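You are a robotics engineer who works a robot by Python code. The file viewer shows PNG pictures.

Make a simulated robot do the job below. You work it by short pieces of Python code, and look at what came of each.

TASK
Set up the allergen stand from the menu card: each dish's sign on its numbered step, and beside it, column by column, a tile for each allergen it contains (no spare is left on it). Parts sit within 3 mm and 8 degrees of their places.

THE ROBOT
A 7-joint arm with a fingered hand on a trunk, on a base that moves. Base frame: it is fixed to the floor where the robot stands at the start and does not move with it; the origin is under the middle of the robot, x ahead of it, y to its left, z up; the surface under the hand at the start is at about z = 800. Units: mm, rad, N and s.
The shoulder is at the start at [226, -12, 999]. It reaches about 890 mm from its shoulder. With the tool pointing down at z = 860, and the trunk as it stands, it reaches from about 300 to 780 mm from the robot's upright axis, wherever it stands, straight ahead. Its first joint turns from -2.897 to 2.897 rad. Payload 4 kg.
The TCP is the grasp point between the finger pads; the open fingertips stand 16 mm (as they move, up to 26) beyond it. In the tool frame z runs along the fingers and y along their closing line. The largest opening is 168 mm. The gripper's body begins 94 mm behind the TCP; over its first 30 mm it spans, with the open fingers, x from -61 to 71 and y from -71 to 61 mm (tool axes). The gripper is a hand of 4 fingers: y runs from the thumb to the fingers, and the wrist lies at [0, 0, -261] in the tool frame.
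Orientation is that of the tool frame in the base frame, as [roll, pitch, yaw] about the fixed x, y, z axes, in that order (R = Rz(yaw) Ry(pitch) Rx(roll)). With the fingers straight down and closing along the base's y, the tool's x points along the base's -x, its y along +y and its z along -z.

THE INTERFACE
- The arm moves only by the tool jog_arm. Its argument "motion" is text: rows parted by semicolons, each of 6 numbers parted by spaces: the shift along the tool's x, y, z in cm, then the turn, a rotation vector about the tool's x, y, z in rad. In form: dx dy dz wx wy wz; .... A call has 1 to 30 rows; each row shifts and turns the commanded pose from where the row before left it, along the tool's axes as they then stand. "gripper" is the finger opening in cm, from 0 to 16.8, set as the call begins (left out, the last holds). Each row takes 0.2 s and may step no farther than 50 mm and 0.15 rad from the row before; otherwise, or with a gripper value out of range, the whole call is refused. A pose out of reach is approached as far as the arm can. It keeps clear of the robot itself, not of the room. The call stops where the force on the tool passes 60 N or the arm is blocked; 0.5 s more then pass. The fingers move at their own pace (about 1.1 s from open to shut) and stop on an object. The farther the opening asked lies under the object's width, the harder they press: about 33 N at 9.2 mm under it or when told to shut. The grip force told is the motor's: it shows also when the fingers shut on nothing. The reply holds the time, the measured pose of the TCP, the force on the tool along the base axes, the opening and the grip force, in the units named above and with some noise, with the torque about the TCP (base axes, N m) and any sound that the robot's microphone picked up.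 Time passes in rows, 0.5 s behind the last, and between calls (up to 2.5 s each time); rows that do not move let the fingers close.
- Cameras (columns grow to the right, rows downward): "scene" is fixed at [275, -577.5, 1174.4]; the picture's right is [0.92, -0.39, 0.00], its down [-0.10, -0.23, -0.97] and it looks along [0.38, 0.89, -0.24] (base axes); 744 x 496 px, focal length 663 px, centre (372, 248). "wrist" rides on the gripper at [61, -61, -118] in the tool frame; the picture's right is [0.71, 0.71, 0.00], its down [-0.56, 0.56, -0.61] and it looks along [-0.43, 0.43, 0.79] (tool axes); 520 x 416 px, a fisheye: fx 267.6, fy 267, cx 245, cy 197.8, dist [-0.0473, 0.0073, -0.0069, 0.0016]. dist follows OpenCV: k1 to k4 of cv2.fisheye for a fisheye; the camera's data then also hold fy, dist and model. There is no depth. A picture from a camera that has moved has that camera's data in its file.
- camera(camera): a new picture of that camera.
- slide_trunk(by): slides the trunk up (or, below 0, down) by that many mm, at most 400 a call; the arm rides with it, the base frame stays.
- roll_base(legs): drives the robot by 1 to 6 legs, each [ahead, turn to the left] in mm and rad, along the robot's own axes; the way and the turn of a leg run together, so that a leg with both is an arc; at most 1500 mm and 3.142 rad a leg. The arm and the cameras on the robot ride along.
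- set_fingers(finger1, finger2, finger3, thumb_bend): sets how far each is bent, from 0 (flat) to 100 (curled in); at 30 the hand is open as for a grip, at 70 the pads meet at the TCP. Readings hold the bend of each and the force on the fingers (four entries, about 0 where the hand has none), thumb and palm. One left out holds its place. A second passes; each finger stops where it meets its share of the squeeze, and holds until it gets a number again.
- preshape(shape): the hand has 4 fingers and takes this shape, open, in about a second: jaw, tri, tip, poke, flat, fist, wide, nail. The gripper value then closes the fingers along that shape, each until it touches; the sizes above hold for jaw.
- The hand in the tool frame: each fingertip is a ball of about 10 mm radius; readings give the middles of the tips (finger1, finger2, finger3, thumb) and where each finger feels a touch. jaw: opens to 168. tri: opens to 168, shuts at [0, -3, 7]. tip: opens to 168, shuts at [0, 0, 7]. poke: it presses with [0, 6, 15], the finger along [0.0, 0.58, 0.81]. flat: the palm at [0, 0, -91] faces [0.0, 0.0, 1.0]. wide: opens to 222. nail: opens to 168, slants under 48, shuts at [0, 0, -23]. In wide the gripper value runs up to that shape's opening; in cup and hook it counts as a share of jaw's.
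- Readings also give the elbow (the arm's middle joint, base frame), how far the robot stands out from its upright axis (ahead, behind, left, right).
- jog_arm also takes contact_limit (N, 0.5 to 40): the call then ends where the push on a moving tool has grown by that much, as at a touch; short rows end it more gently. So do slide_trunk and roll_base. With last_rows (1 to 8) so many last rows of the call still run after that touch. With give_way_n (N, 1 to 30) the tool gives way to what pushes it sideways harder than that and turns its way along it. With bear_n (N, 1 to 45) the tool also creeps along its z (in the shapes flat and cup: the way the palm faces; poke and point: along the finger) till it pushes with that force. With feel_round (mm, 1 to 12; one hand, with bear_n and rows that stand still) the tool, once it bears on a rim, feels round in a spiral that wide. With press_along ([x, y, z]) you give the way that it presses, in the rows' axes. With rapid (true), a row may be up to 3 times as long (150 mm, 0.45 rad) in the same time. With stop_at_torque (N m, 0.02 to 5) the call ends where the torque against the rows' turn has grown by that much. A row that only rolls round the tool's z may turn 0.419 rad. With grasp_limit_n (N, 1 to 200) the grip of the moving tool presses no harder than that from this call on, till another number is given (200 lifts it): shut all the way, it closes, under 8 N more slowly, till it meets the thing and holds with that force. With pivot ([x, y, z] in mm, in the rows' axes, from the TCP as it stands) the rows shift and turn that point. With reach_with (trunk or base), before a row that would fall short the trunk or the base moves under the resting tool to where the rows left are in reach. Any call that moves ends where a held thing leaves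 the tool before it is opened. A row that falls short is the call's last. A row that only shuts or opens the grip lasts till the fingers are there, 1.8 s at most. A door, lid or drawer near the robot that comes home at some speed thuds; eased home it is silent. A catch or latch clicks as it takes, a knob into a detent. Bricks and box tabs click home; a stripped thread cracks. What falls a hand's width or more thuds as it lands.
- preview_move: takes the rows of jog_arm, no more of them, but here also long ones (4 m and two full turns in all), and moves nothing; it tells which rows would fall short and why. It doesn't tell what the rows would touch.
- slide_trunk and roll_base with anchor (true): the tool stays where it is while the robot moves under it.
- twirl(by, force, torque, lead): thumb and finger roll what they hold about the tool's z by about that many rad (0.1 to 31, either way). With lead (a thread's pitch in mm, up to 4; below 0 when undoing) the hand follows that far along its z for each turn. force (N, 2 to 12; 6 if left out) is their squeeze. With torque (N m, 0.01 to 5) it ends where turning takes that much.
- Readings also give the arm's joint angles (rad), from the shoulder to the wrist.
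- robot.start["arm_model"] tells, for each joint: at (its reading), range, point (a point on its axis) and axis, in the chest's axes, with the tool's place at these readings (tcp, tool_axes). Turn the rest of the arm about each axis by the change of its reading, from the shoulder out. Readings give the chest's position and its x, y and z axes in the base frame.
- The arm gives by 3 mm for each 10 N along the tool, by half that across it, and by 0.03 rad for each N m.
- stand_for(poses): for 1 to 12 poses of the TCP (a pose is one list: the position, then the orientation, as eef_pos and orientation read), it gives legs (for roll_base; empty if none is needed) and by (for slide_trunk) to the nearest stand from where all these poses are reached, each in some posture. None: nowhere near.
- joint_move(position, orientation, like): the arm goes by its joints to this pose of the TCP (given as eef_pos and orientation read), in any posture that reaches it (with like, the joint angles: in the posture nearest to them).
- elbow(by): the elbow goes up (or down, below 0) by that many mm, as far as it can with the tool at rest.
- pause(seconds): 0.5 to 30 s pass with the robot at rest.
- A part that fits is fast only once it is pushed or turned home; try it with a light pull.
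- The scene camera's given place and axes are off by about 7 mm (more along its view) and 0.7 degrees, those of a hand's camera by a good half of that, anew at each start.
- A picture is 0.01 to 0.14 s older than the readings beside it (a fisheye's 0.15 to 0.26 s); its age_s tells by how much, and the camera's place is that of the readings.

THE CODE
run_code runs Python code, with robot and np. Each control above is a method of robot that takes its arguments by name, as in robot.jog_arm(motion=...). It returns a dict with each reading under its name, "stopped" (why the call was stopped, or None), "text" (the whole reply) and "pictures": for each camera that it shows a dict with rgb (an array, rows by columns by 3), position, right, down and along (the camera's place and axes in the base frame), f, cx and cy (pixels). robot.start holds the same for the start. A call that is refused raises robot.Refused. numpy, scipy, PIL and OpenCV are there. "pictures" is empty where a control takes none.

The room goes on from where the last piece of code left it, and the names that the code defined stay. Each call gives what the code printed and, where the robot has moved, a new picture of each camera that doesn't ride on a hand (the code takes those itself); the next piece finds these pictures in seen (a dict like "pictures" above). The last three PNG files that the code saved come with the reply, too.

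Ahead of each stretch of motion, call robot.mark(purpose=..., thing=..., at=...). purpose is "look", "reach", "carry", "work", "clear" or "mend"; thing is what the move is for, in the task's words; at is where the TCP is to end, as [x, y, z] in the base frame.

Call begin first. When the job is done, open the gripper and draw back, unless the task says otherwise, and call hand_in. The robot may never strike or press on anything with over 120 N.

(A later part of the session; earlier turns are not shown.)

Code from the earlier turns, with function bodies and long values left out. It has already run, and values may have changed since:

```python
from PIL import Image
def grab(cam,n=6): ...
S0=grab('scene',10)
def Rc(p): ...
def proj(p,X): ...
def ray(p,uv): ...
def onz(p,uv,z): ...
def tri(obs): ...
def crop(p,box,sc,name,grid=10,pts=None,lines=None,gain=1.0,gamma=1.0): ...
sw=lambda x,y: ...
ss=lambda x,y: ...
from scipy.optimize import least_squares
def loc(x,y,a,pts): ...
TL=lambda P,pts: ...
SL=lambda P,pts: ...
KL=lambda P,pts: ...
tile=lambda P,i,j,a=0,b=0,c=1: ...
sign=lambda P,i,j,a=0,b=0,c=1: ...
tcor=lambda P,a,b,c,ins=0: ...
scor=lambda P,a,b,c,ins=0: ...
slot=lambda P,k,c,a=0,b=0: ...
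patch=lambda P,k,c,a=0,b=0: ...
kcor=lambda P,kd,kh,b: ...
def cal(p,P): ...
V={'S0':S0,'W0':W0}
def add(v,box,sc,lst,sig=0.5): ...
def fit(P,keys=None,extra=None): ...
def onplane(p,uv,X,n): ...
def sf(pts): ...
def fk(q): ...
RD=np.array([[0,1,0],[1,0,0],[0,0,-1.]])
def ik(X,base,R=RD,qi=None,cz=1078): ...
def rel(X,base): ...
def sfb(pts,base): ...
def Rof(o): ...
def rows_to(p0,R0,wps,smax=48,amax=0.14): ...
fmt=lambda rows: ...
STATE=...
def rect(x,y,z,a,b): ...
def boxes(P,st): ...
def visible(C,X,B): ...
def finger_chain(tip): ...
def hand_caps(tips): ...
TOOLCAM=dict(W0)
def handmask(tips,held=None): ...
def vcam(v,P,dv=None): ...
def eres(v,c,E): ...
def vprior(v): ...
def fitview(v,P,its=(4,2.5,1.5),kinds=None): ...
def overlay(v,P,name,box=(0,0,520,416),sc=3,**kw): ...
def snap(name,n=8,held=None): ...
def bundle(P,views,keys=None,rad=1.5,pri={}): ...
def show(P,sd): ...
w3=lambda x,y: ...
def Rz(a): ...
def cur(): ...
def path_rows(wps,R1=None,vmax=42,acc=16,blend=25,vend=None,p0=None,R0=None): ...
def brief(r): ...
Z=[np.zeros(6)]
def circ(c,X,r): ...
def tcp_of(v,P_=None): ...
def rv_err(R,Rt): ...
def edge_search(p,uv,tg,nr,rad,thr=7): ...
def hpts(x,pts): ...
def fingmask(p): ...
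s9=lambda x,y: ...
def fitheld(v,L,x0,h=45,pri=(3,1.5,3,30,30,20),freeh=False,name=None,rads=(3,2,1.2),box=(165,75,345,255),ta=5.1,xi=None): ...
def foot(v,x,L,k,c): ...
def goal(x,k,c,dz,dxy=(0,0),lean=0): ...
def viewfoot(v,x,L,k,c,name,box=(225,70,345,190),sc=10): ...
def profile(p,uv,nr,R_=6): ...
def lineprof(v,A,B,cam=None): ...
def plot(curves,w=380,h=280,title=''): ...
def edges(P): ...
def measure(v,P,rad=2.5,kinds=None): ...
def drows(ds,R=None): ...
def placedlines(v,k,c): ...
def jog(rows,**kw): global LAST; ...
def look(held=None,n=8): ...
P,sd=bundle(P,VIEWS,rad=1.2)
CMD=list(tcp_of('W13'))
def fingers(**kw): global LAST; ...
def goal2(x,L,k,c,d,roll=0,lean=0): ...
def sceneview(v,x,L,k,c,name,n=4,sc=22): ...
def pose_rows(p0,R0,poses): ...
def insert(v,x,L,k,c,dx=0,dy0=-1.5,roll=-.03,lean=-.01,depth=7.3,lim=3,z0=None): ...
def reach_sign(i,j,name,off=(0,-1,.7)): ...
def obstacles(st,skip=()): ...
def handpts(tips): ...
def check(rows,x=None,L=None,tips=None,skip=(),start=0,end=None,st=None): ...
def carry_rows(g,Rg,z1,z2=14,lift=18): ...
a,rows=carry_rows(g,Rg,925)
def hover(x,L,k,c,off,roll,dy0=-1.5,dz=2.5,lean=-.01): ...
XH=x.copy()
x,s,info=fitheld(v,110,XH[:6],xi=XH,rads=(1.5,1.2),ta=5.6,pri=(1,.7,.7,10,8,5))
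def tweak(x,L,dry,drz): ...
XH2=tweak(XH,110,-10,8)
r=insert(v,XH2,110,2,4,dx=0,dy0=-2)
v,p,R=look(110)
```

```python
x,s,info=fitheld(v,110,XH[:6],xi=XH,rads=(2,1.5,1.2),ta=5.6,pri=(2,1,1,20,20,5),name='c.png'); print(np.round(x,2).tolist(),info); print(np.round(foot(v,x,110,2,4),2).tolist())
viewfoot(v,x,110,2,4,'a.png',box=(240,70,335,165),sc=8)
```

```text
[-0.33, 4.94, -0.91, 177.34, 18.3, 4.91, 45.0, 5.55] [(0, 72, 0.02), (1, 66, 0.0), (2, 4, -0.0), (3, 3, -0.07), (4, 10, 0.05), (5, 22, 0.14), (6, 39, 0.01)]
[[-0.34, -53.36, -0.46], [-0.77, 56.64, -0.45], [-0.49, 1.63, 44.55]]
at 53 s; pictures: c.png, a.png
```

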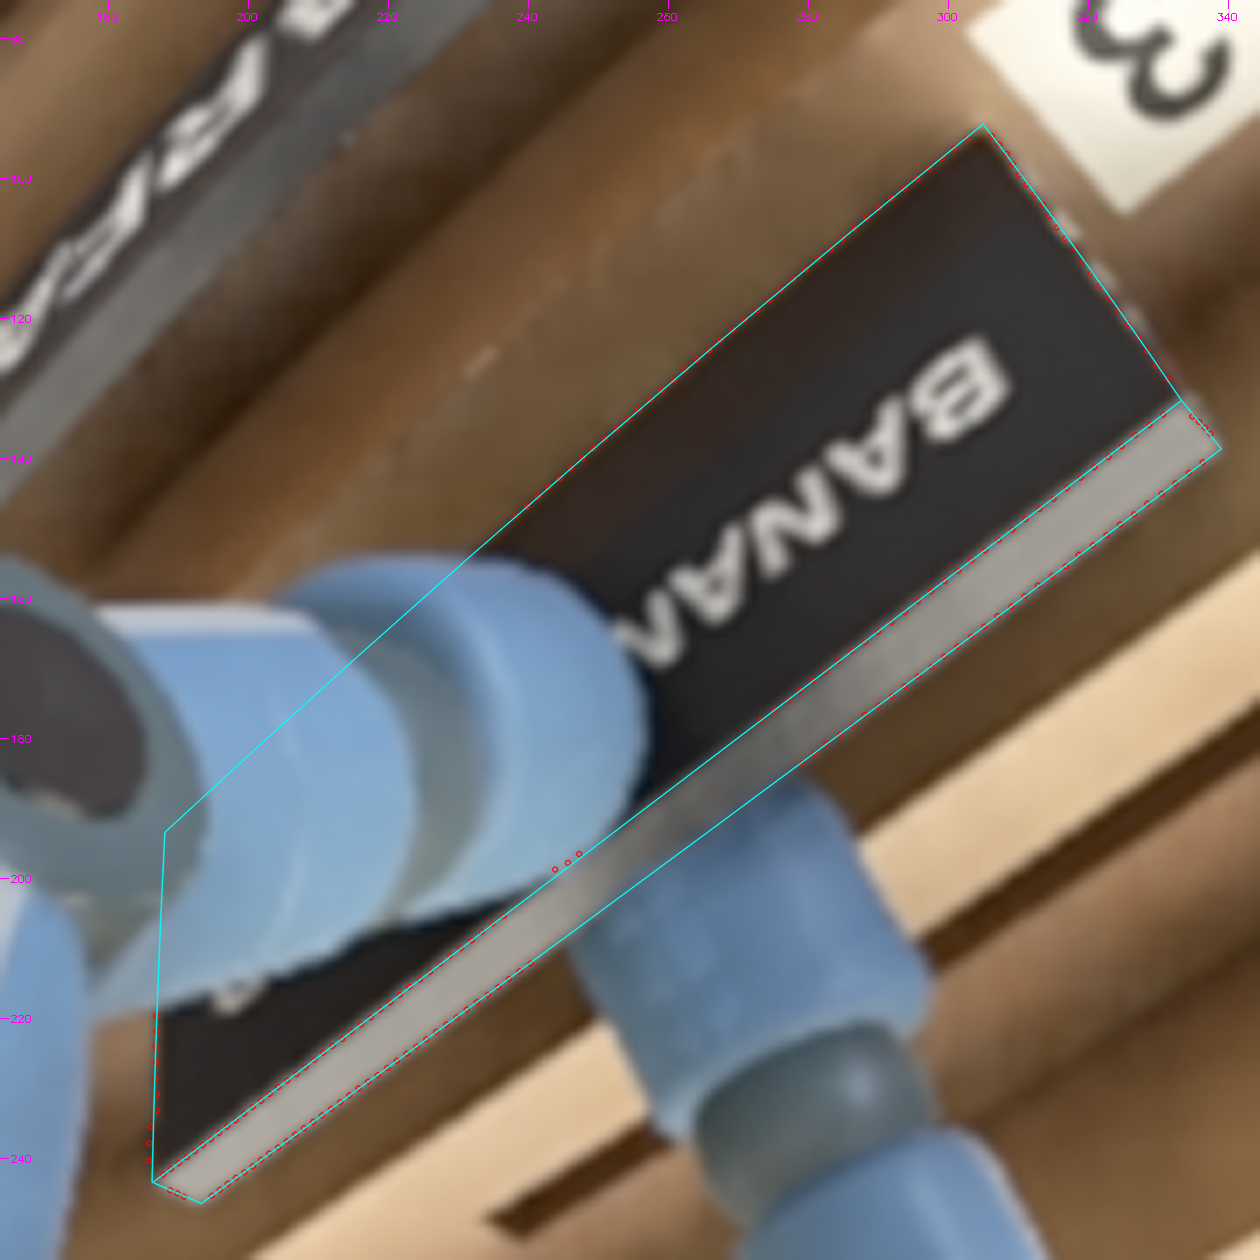

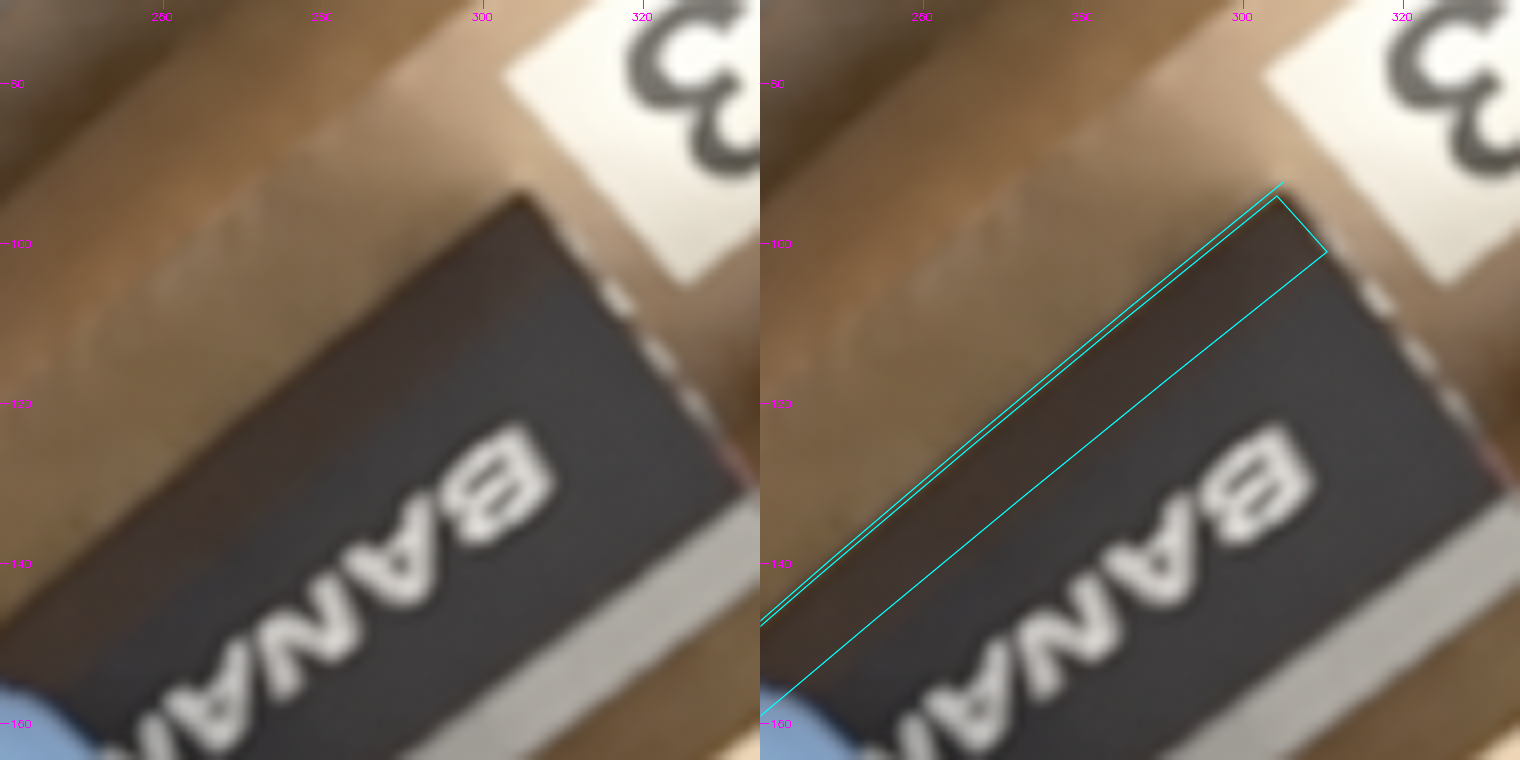

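```python
def insert2(v,x,L,k,c,roll,dx=0,dy0=-1.8,lean=-.01,depth=7.3,lim=3,pre=(),A=.9):
    p,R=tcp_of(v); lead=abs(roll)*L
    seq=list(pre)+[((dx+.3,dy0,.8),roll),((dx+A,dy0,-.5),roll),((dx,dy0,-1.3),roll),((dx-A,dy0,-2.1),roll),((dx,dy0+.6,-2.9),roll),((dx,.5,-3.4),roll),((dx,.5,-4.6),roll*.7),((dx,.2,-6),roll*.35),((dx,0,-depth),0)]
    return jog(pose_rows(p,R,[goal2(x,L,k,c,d,ro,lean) for d,ro in seq]),contact_limit=lim)
robot.mark(purpose='mend',thing='BANANA BREAD sign',at=[float(a) for a in goal(x,2,4,-7)[0]])
XH=x.copy(); XH2=tweak(XH,110,-3,3)
r=insert2(v,XH2,110,2,4,-.04,dx=.1,pre=[((-.4,1.0,1.5),-.015),((.2,-1.8,1.8),-.04)])
v,p,R=look(110); print(np.round(foot(v,XH,110,2,4),2).tolist(),r['fingertips'])
S=sceneview(v,XH,110,2,4,'b.png',sc=16)
```

```text
t 55.5 pos [732.0, 510.7, 938.5] ori [2.955, 0.04, 1.584] F [-0.4, -2.6, 1.5] T [0.01, 0.03, 0.01] w 110.1 gf 7.5 ff [0.0, 7.5, 0.0, 0.0, 7.6, 0.0] stop stopped in row 10: the force on the tool changed by as much as was asked; the commanded pose now lies on the row's line, as far along as the tool got
W25 (445, np.float64(0.19)) tcp [731.3 509.9 938. ] vis-cmd [-0.7 -0.8 -0.5] [ 1.7 -1.9  0.1] vis-eef [-0.7 -0.8 -0.5]
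[[1.54, -54.86, -0.67], [0.86, 55.11, -2.82], [0.69, 1.0, 43.24]] [[123.7, -0.2, -11.9], [0.9, 12.8, 7.0], [-124.0, -0.8, -10.8], [0.6, -6.2, 4.9]]
at 56 s; pictures: scene, b.png
```

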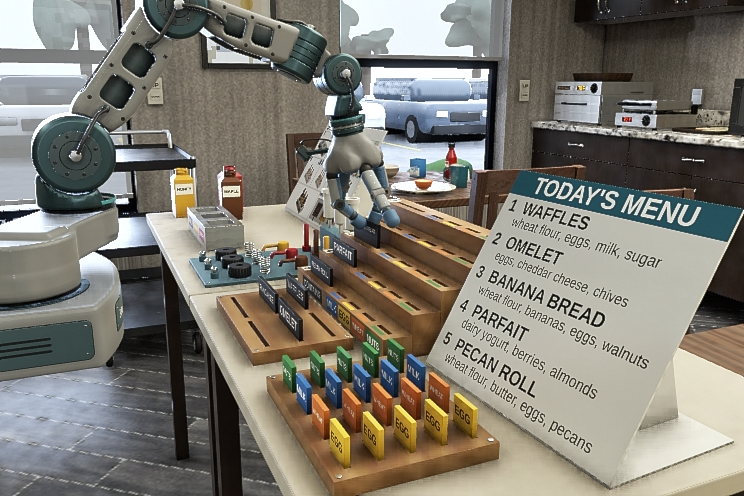

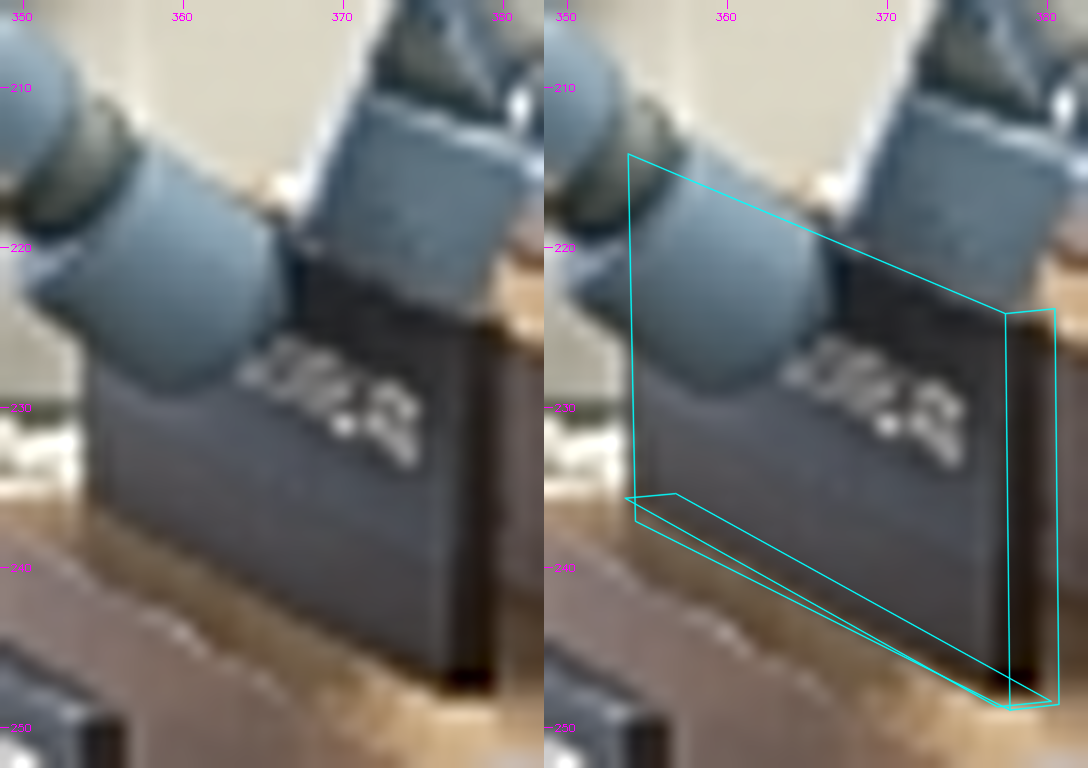

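```python
x,s,info=fitheld(v,110,XH[:6],xi=XH,rads=(1.5,1.2),ta=5.6,pri=(2,1,1,20,20,5),name='c.png'); print(np.round(x,2).tolist(),info); print(np.round(foot(v,x,110,2,4),2).tolist())
viewfoot(v,XH,110,2,4,'a.png',box=(240,70,335,165),sc=8)
u0=(352,225,385,255)
A=crop(S,u0,22,'b.png',gamma=.7); B=crop(S0,u0,22,'b.png',gamma=.7); Image.fromarray(np.hstack([A,B])).save('b.png')
```

```text
[-0.54, 5.36, -0.43, 196.66, 21.79, 8.46, 45.0, 5.69] [(0, 73, 0.02), (1, 65, 0.0), (2, 4, -0.04), (3, 3, -0.33), (4, 10, -0.18), (5, 22, -0.09), (6, 39, 0.02)]
[[0.98, -54.92, -1.26], [0.68, 55.06, -3.01], [1.19, 0.78, 42.86]]
at 56 s; pictures: c.png, a.png, b.png
```

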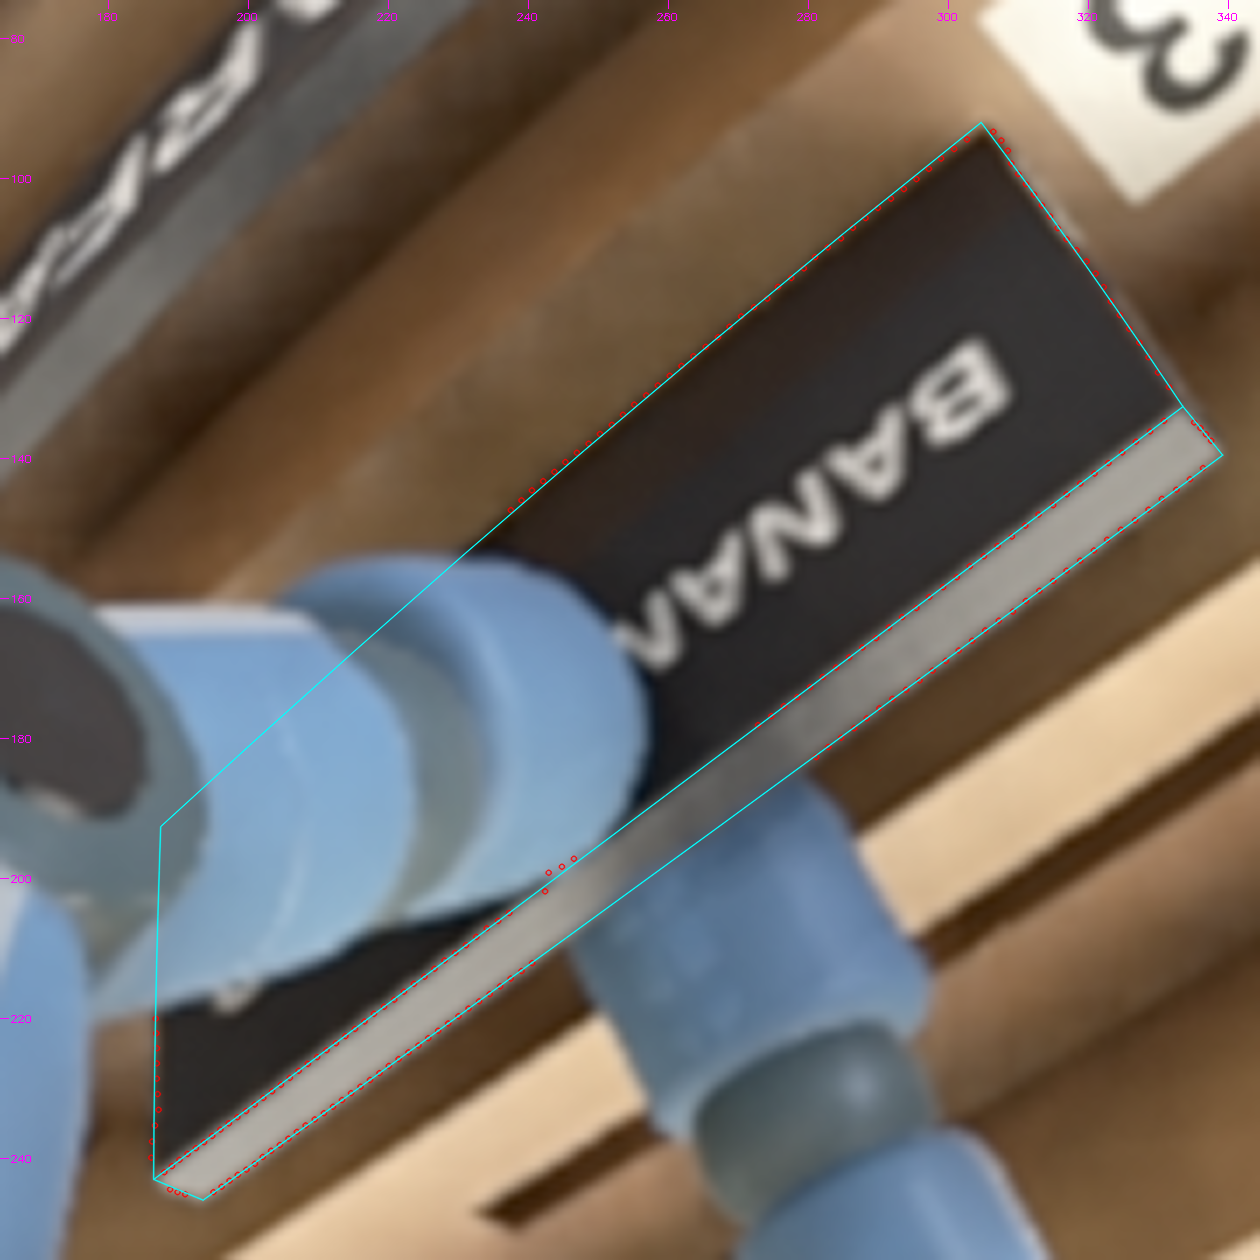

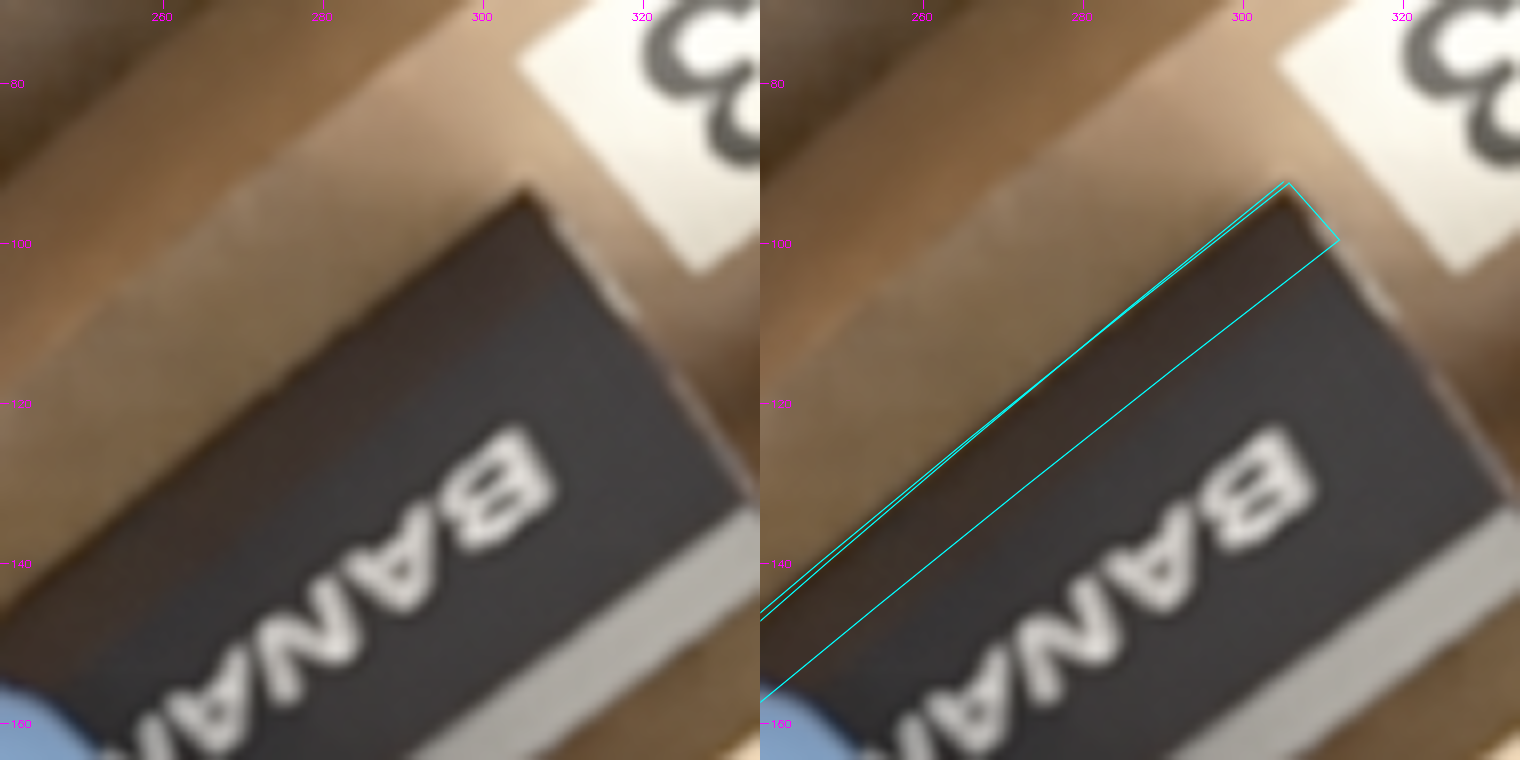

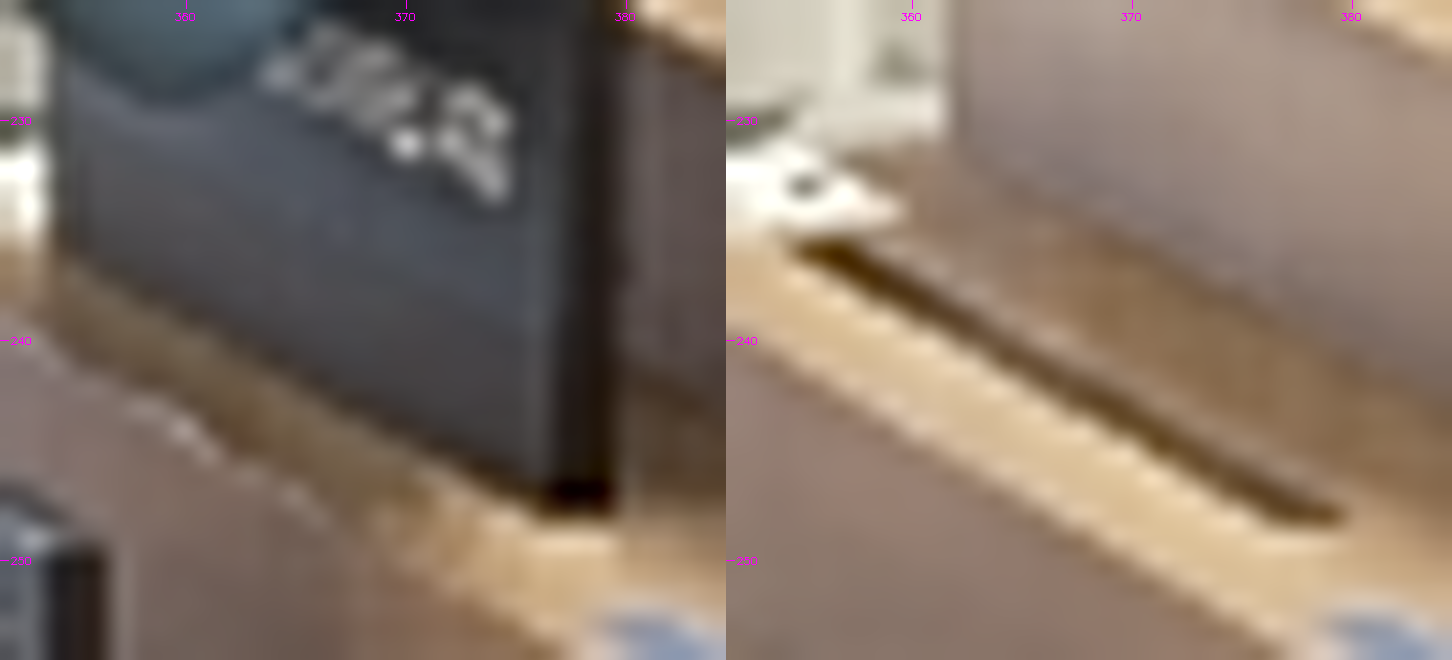

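```python
XH=x.copy()
r=jog(pose_rows(p,R,[goal2(XH,110,2,4,d,ro,0) for d,ro in [((.2,-.5,-3.2),-.014),((.2,-.5,-4.3),-.008),((.2,-.4,-6),-.004),((.2,-.4,-7.8),0)]]),contact_limit=4)
v,p,R=look(110); print(np.round(foot(v,XH,110,2,4),2).tolist(),r['fingertips'])
S=sceneview(v,XH,110,2,4,'b.png',sc=16)
```

```text
t 56.8 pos [729.6, 508.8, 935.2] ori [2.947, 0.028, 1.58] F [0.6, -5.0, 2.8] T [-0.04, -0.02, 0.0] w 110.1 gf 7.3 ff [0.1, 7.9, 0.1, 0.0, 7.5, 0.0] stop None
W26 (442, np.float64(0.19)) tcp [730.  508.1 933.8] vis-cmd [-1.1 -1.5  1. ] [-3.  -1.8 -0.5] vis-eef [ 0.4 -0.7 -1.4]
[[-0.22, -56.29, -5.98], [-0.16, 53.71, -6.51], [-0.18, -1.08, 38.76]] [[123.7, -0.2, -11.9], [0.9, 12.8, 7.0], [-124.0, -0.8, -10.8], [0.6, -6.2, 4.9]]
at 57 s; pictures: scene, b.png
```

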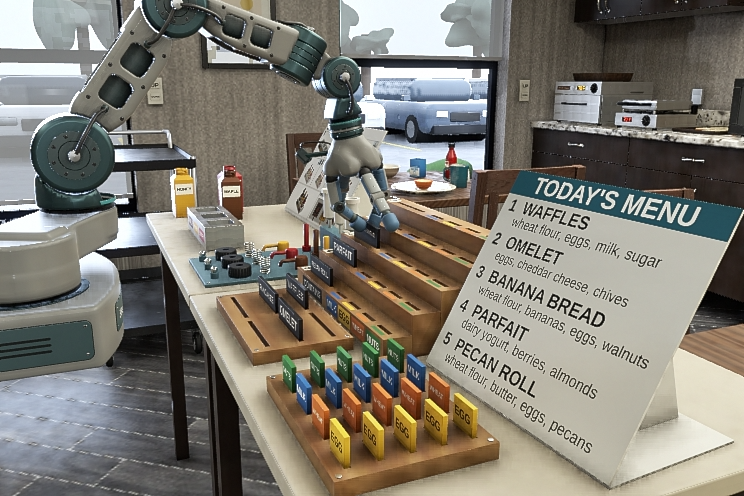

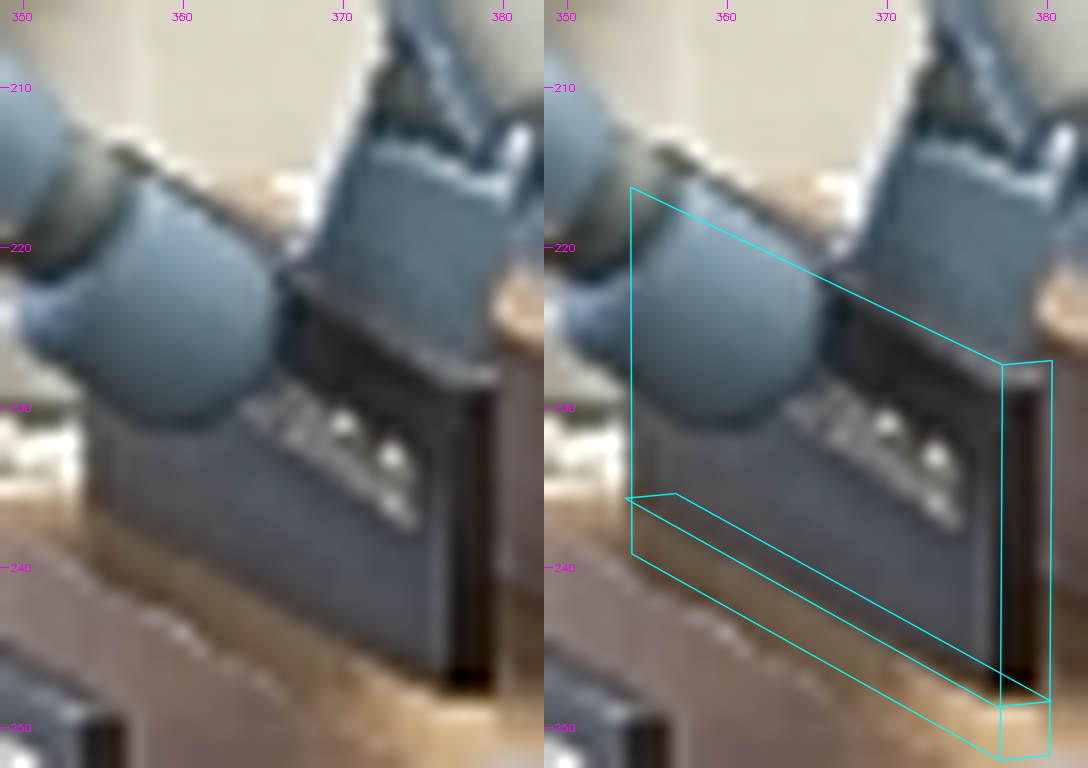

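```python
def fittop(v,L,xi,name=None):
    # top face only, with the lean kept
    p=V[v]; ct=cal(TOOLCAM,P); a=L/2; u=2.8; Sg=np.array([((-a,-u,0),(a,-u,0)),((-a,u,0),(a,u,0)),((a,-u,0),(a,u,0)),((-a,-u,0),(-a,u,0)),((-a,-3,0),(-a,-3,22)),((a,-3,0),(a,-3,30))],float); x=xi[:6].copy(); fm=fingmask(p)
    pt=lambda x,ei,sv:proj(ct,hpts(x,Sg[ei,0]*(1-sv)+Sg[ei,1]*sv))
    for rad in (4,3,2,1.2):
        ei=[];sv=[]
        for n,e in enumerate(Sg):
            uv=proj(ct,hpts(x,e)); Lp=np.linalg.norm(uv[1]-uv[0]); m=int(max(1,(Lp-4)//(2 if Lp>20 else 1)))
            for s in ([.5] if m==1 else np.linspace(2.7/Lp,1-2.7/Lp,m)): ei.append(n); sv.append(s)
        ei=np.array(ei); sv=np.array(sv)[:,None]; uv=pt(x,ei,sv); tg=pt(x,ei,sv+.01)-uv; tg/=np.linalg.norm(tg,axis=1)[:,None]; nr=np.c_[-tg[:,1],tg[:,0]]
        off,good,w=edge_search(p,uv,tg,nr,rad,4); good&=~fm[uv[:,1].round().astype(int),uv[:,0].round().astype(int)]; w=w*np.where(ei==5,.2,1)
        ei,sv,m,nr,w=ei[good],sv[good],(uv+off[:,None]*nr)[good],nr[good],w[good]
        x=least_squares(lambda y:np.r_[((pt(y,ei,sv)-m)*nr).sum(1)*w/.4,(y-xi[:6])/np.array([2,.6,1,10,60,3])],x,loss='soft_l1',f_scale=.7,x_scale=[1,1,1,10,10,10]).x
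    if name: crop(p,(165,75,350,260),7,name,grid=20,gamma=.7,lines=[proj(ct,hpts(x,np.linspace(*e,8))) for e in Sg])
    return np.r_[x,45,5.6]
xi=XH.copy(); xi[4]+=35
x=fittop(v,110,xi,'c.png'); print(np.round(x,2).tolist()); print(np.round(foot(v,x,110,2,4),2).tolist())
viewfoot(v,x,110,2,4,'a.png',box=(240,70,335,165),sc=8)
```

```text
[-1.29, 5.11, -1.77, 180.7, 85.8, 9.12, 45.0, 5.6]
[[0.31, -54.05, -8.11], [-0.32, 55.76, -1.63], [-0.69, -1.8, 40.04]]
at 57 s; pictures: c.png, a.png
```

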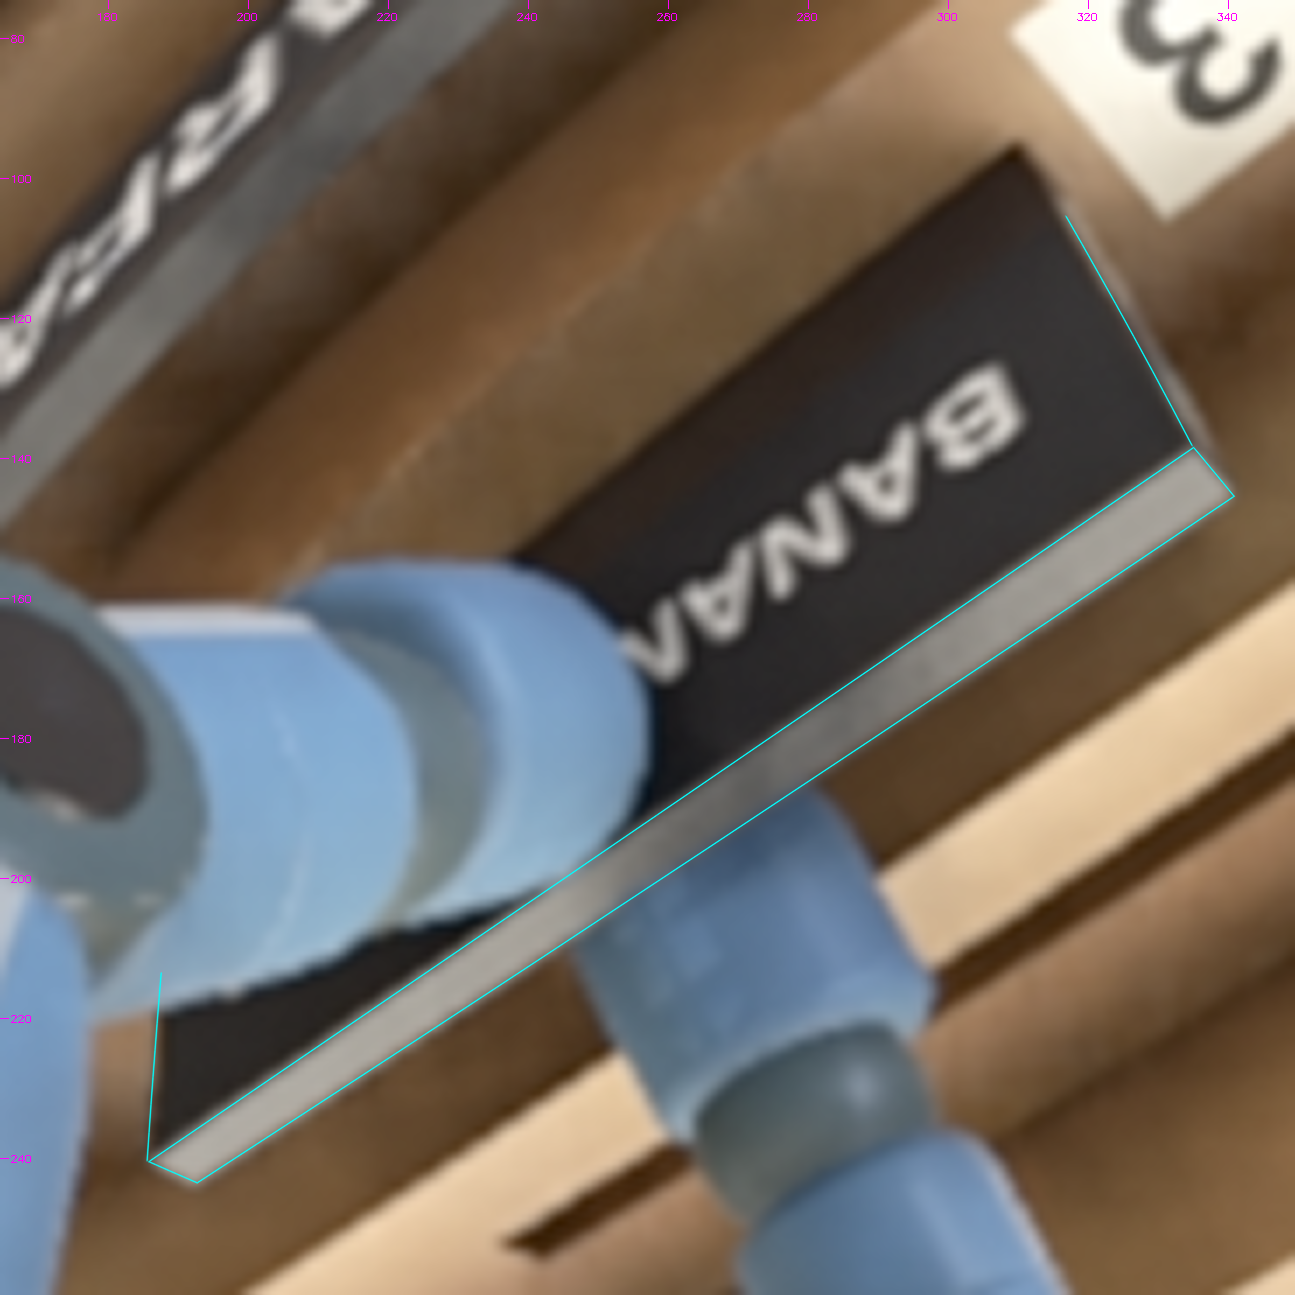

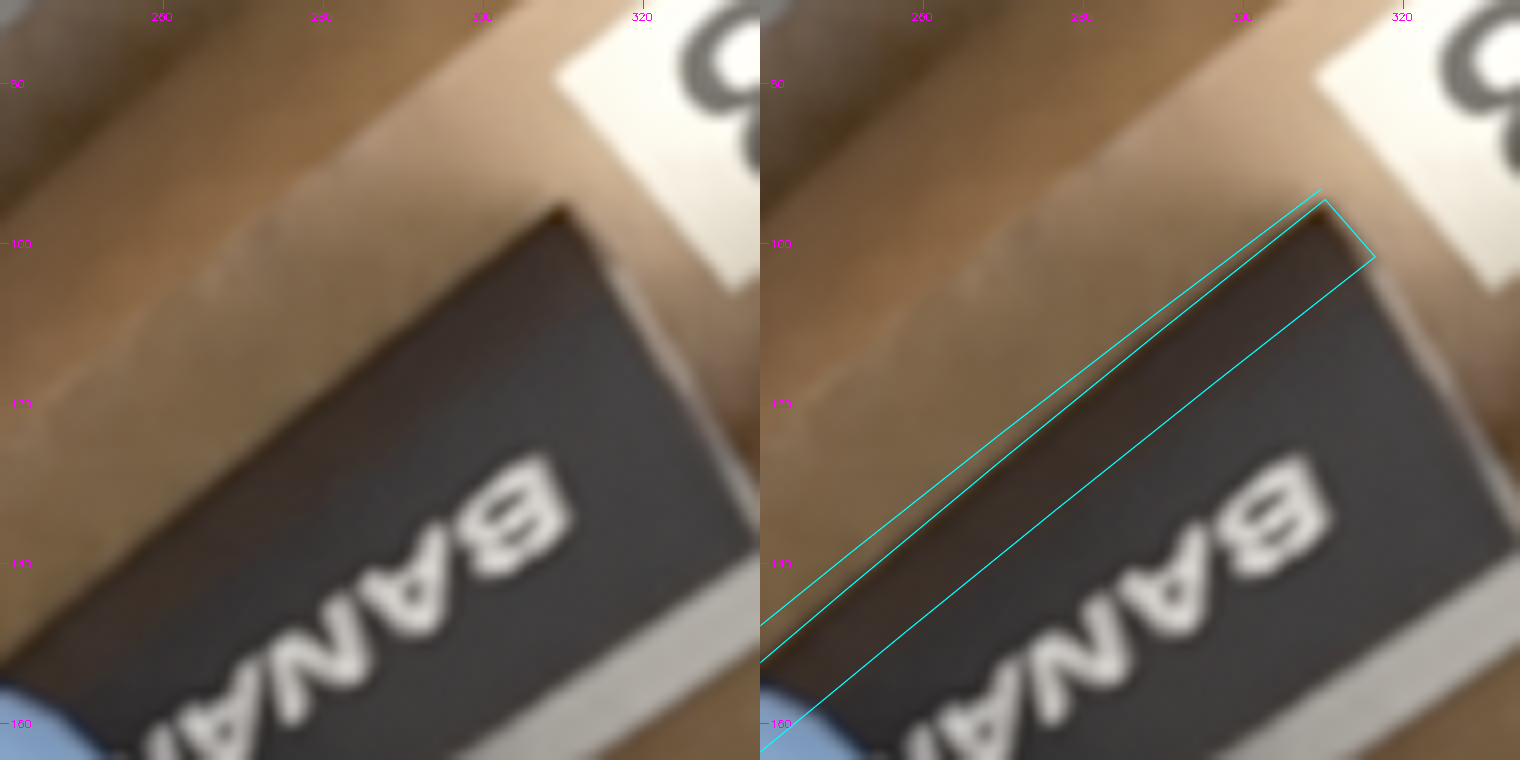

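```python
robot.mark(purpose='clear',thing='BANANA BREAD sign',at=[float(a) for a in CMD[0]+[0,0,30]])
r=fingers(finger2=67,thumb_bend=67); STATE['placed'].add((2,4))
v,p,R=look(); crop(V[v],(150,60,360,270),5,'a.png',grid=20,gamma=.7,lines=placedlines(v,2,4));
S=grab('scene',4); cs=vcam('S0',P); crop(S,(300,200,400,295),12,'b.png',gamma=.7,lines=sum([placedlines(cs,k,4) for k in range(3)],[]));
```

```text
t 58.0 pos [729.6, 510.8, 932.6] ori [2.946, 0.02, 1.584] F [-0.7, 0.1, 1.2] T [-0.01, -0.03, 0.0] w 111.2 gf 0.1 ff [0.0, 0.0, 0.1, 0.0, 0.1, 0.0] stop None
[5.0, 67.0, 5.0, 67.0] [[123.7, -0.2, -11.9], [1.1, 15.7, 7.0], [-124.0, -0.8, -10.8], [-0.3, -17.2, 7.5]] None
W27 (400, np.float64(0.18)) tcp [729.9 510.9 931.6] vis-cmd [-1.1  1.3 -1.2] [ 5.9 -2.9  4.7] vis-eef [ 0.3  0.1 -1. ]
at 58 s; pictures: scene, a.png, b.png
```

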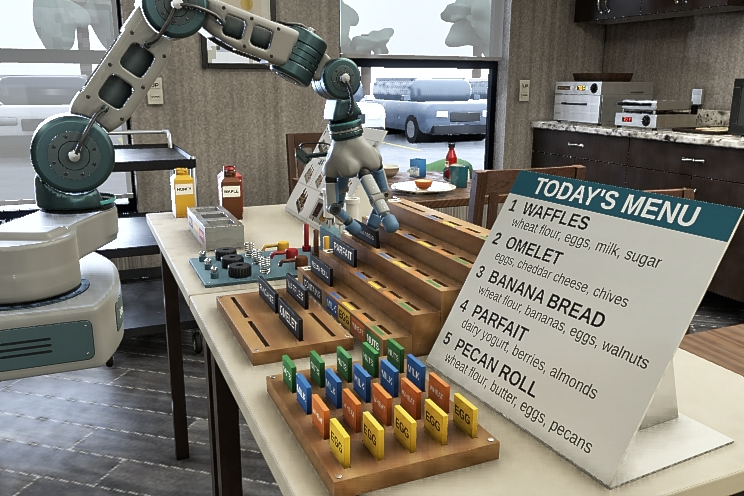

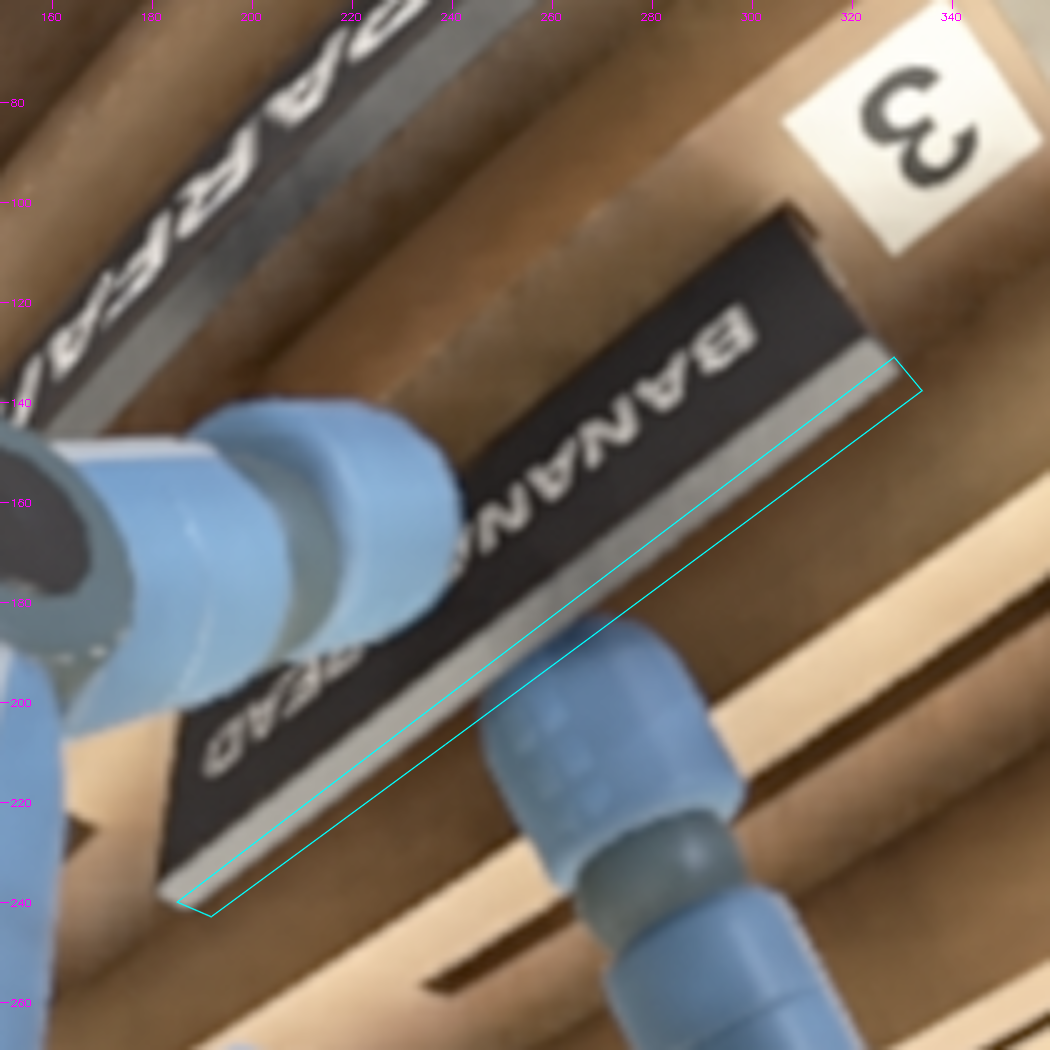

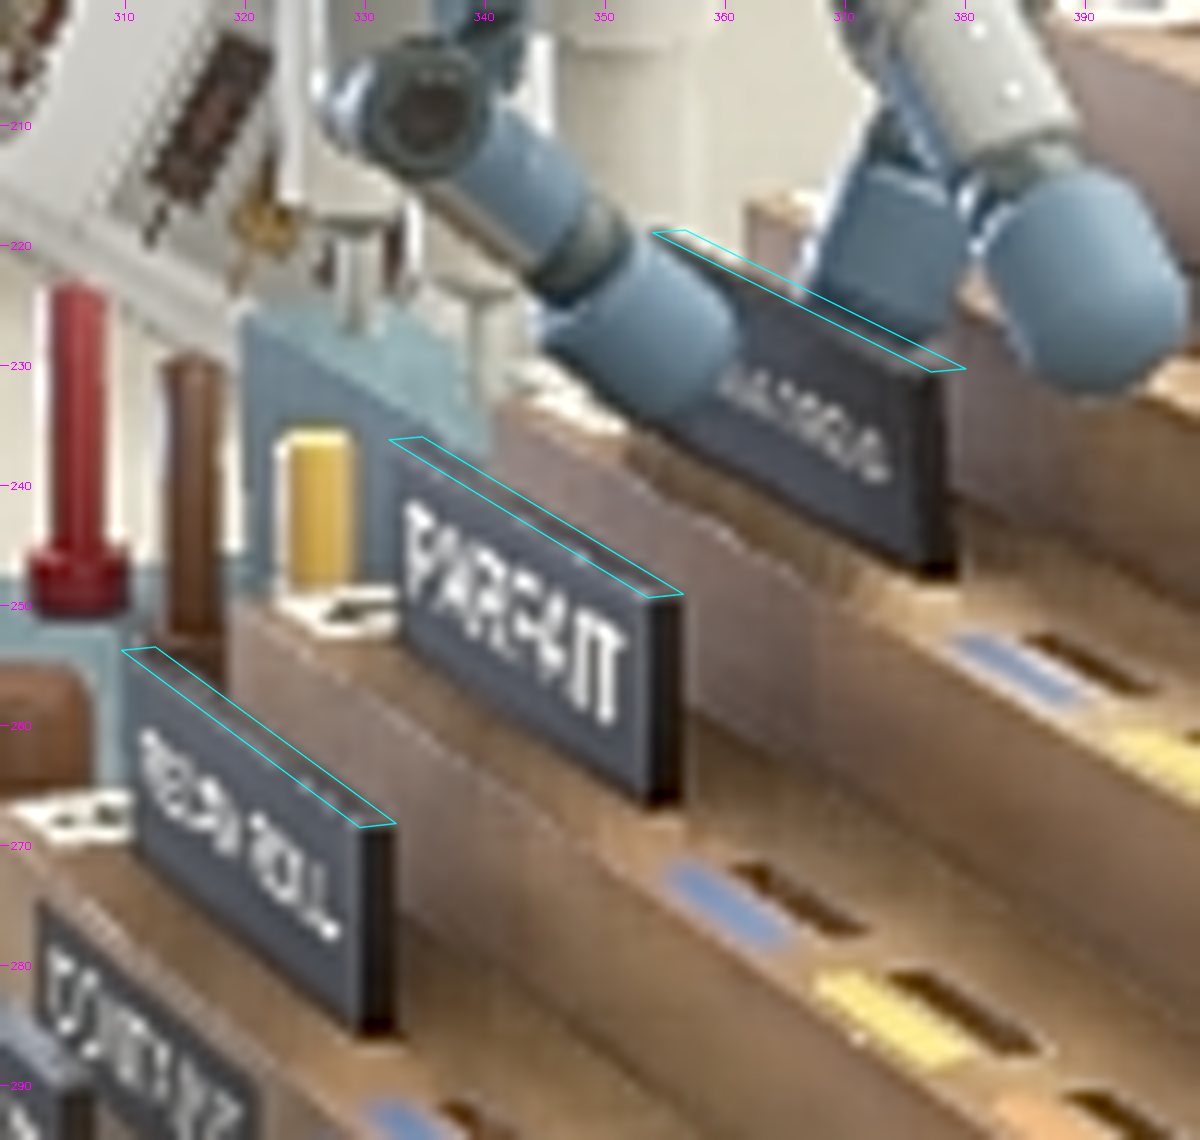

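```python
def offs(p): return np.array([np.interp(p[0],[480,582,685,735,830],[-1.0,-.4,.5,1.3,2.0]),np.interp(p[0],[480,582,735],[1.2,.1,-.3]),np.interp(p[0],[480,582,685],[-.6,.7,.7])])
def rebase(v):
    p,R=tcp_of(v); CMD[0]=p-offs(p); CMD[1]=Rz(.002)@R
rebase(v)
def reach_sign(i,j,name,**kw):
    p,R=CMD; tg=sign(P,i,j)+[-.7,0,0]; RW=Rz(P['sa']+.002)@RD; c=tg-offs(tg)
    robot.mark(purpose='reach',thing=name,at=[float(x) for x in tg])
    up=p+[-1,0,12]; top=p+[-5,0,38]
    a=path_rows([up],R,p0=p,R0=R,vmax=8,acc=8); b=path_rows([top,[c[0],c[1],c[2]+62],c+[0,0,14]],RW,p0=up,R0=R,blend=[18,28]); d=path_rows([c],RW,p0=c+[0,0,14],R0=RW,vmax=7,acc=6)
    ck=check(a+b,start=len(a)+1); print(ck)
    if min([q[0] for q in ck.values()]+[99])<4: print('TIGHT'); return None,None,None,tg
    r=jog(a+b+d+Z+Z,**kw); v,p,R=look(); print(np.round(p-tg,1),rv_err(R,RW)); return v,p,R,tg
v,p,R,tg=reach_sign(1,0,'OMELET sign',grasp_limit_n=32)
if v: overlay(v,P,'a.png',sc=2.5)
S=grab('scene',4); crop(S,(300,200,400,295),9,'b.png',gamma=.7,lines=sum([placedlines(cs,k,4) for k in range(3)],[]));
```

```text
{('f2', 'x'): (4.7, 13, 'box', [533, 324, 838]), ('th', 'x'): (6.9, 13, 'box', [533, 324, 838]), ('f1', 'x'): (17.3, 13, 'box', [532, 451, 838])}
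t 61.9 pos [533.3, 323.0, 856.7] ori [-3.139, -0.002, 1.575] F [0.2, -0.4, -0.4] T [0.01, 0.01, 0.0] w 111.1 gf 0.0 ff [0.0, 0.0, 0.0, 0.1, 0.1, 0.1] stop None
W28 (179, np.float64(0.28)) tcp [531.3 323.2 856.4] vis-cmd [-1.2  0.2  2.1] [ 0.9  4.7 -1.1] vis-eef [-2.   0.2 -0.3]
[-0.5 -0.5  2. ] [ 0.9  4.7 -1.1]
at 62 s; pictures: scene, a.png, b.png
```

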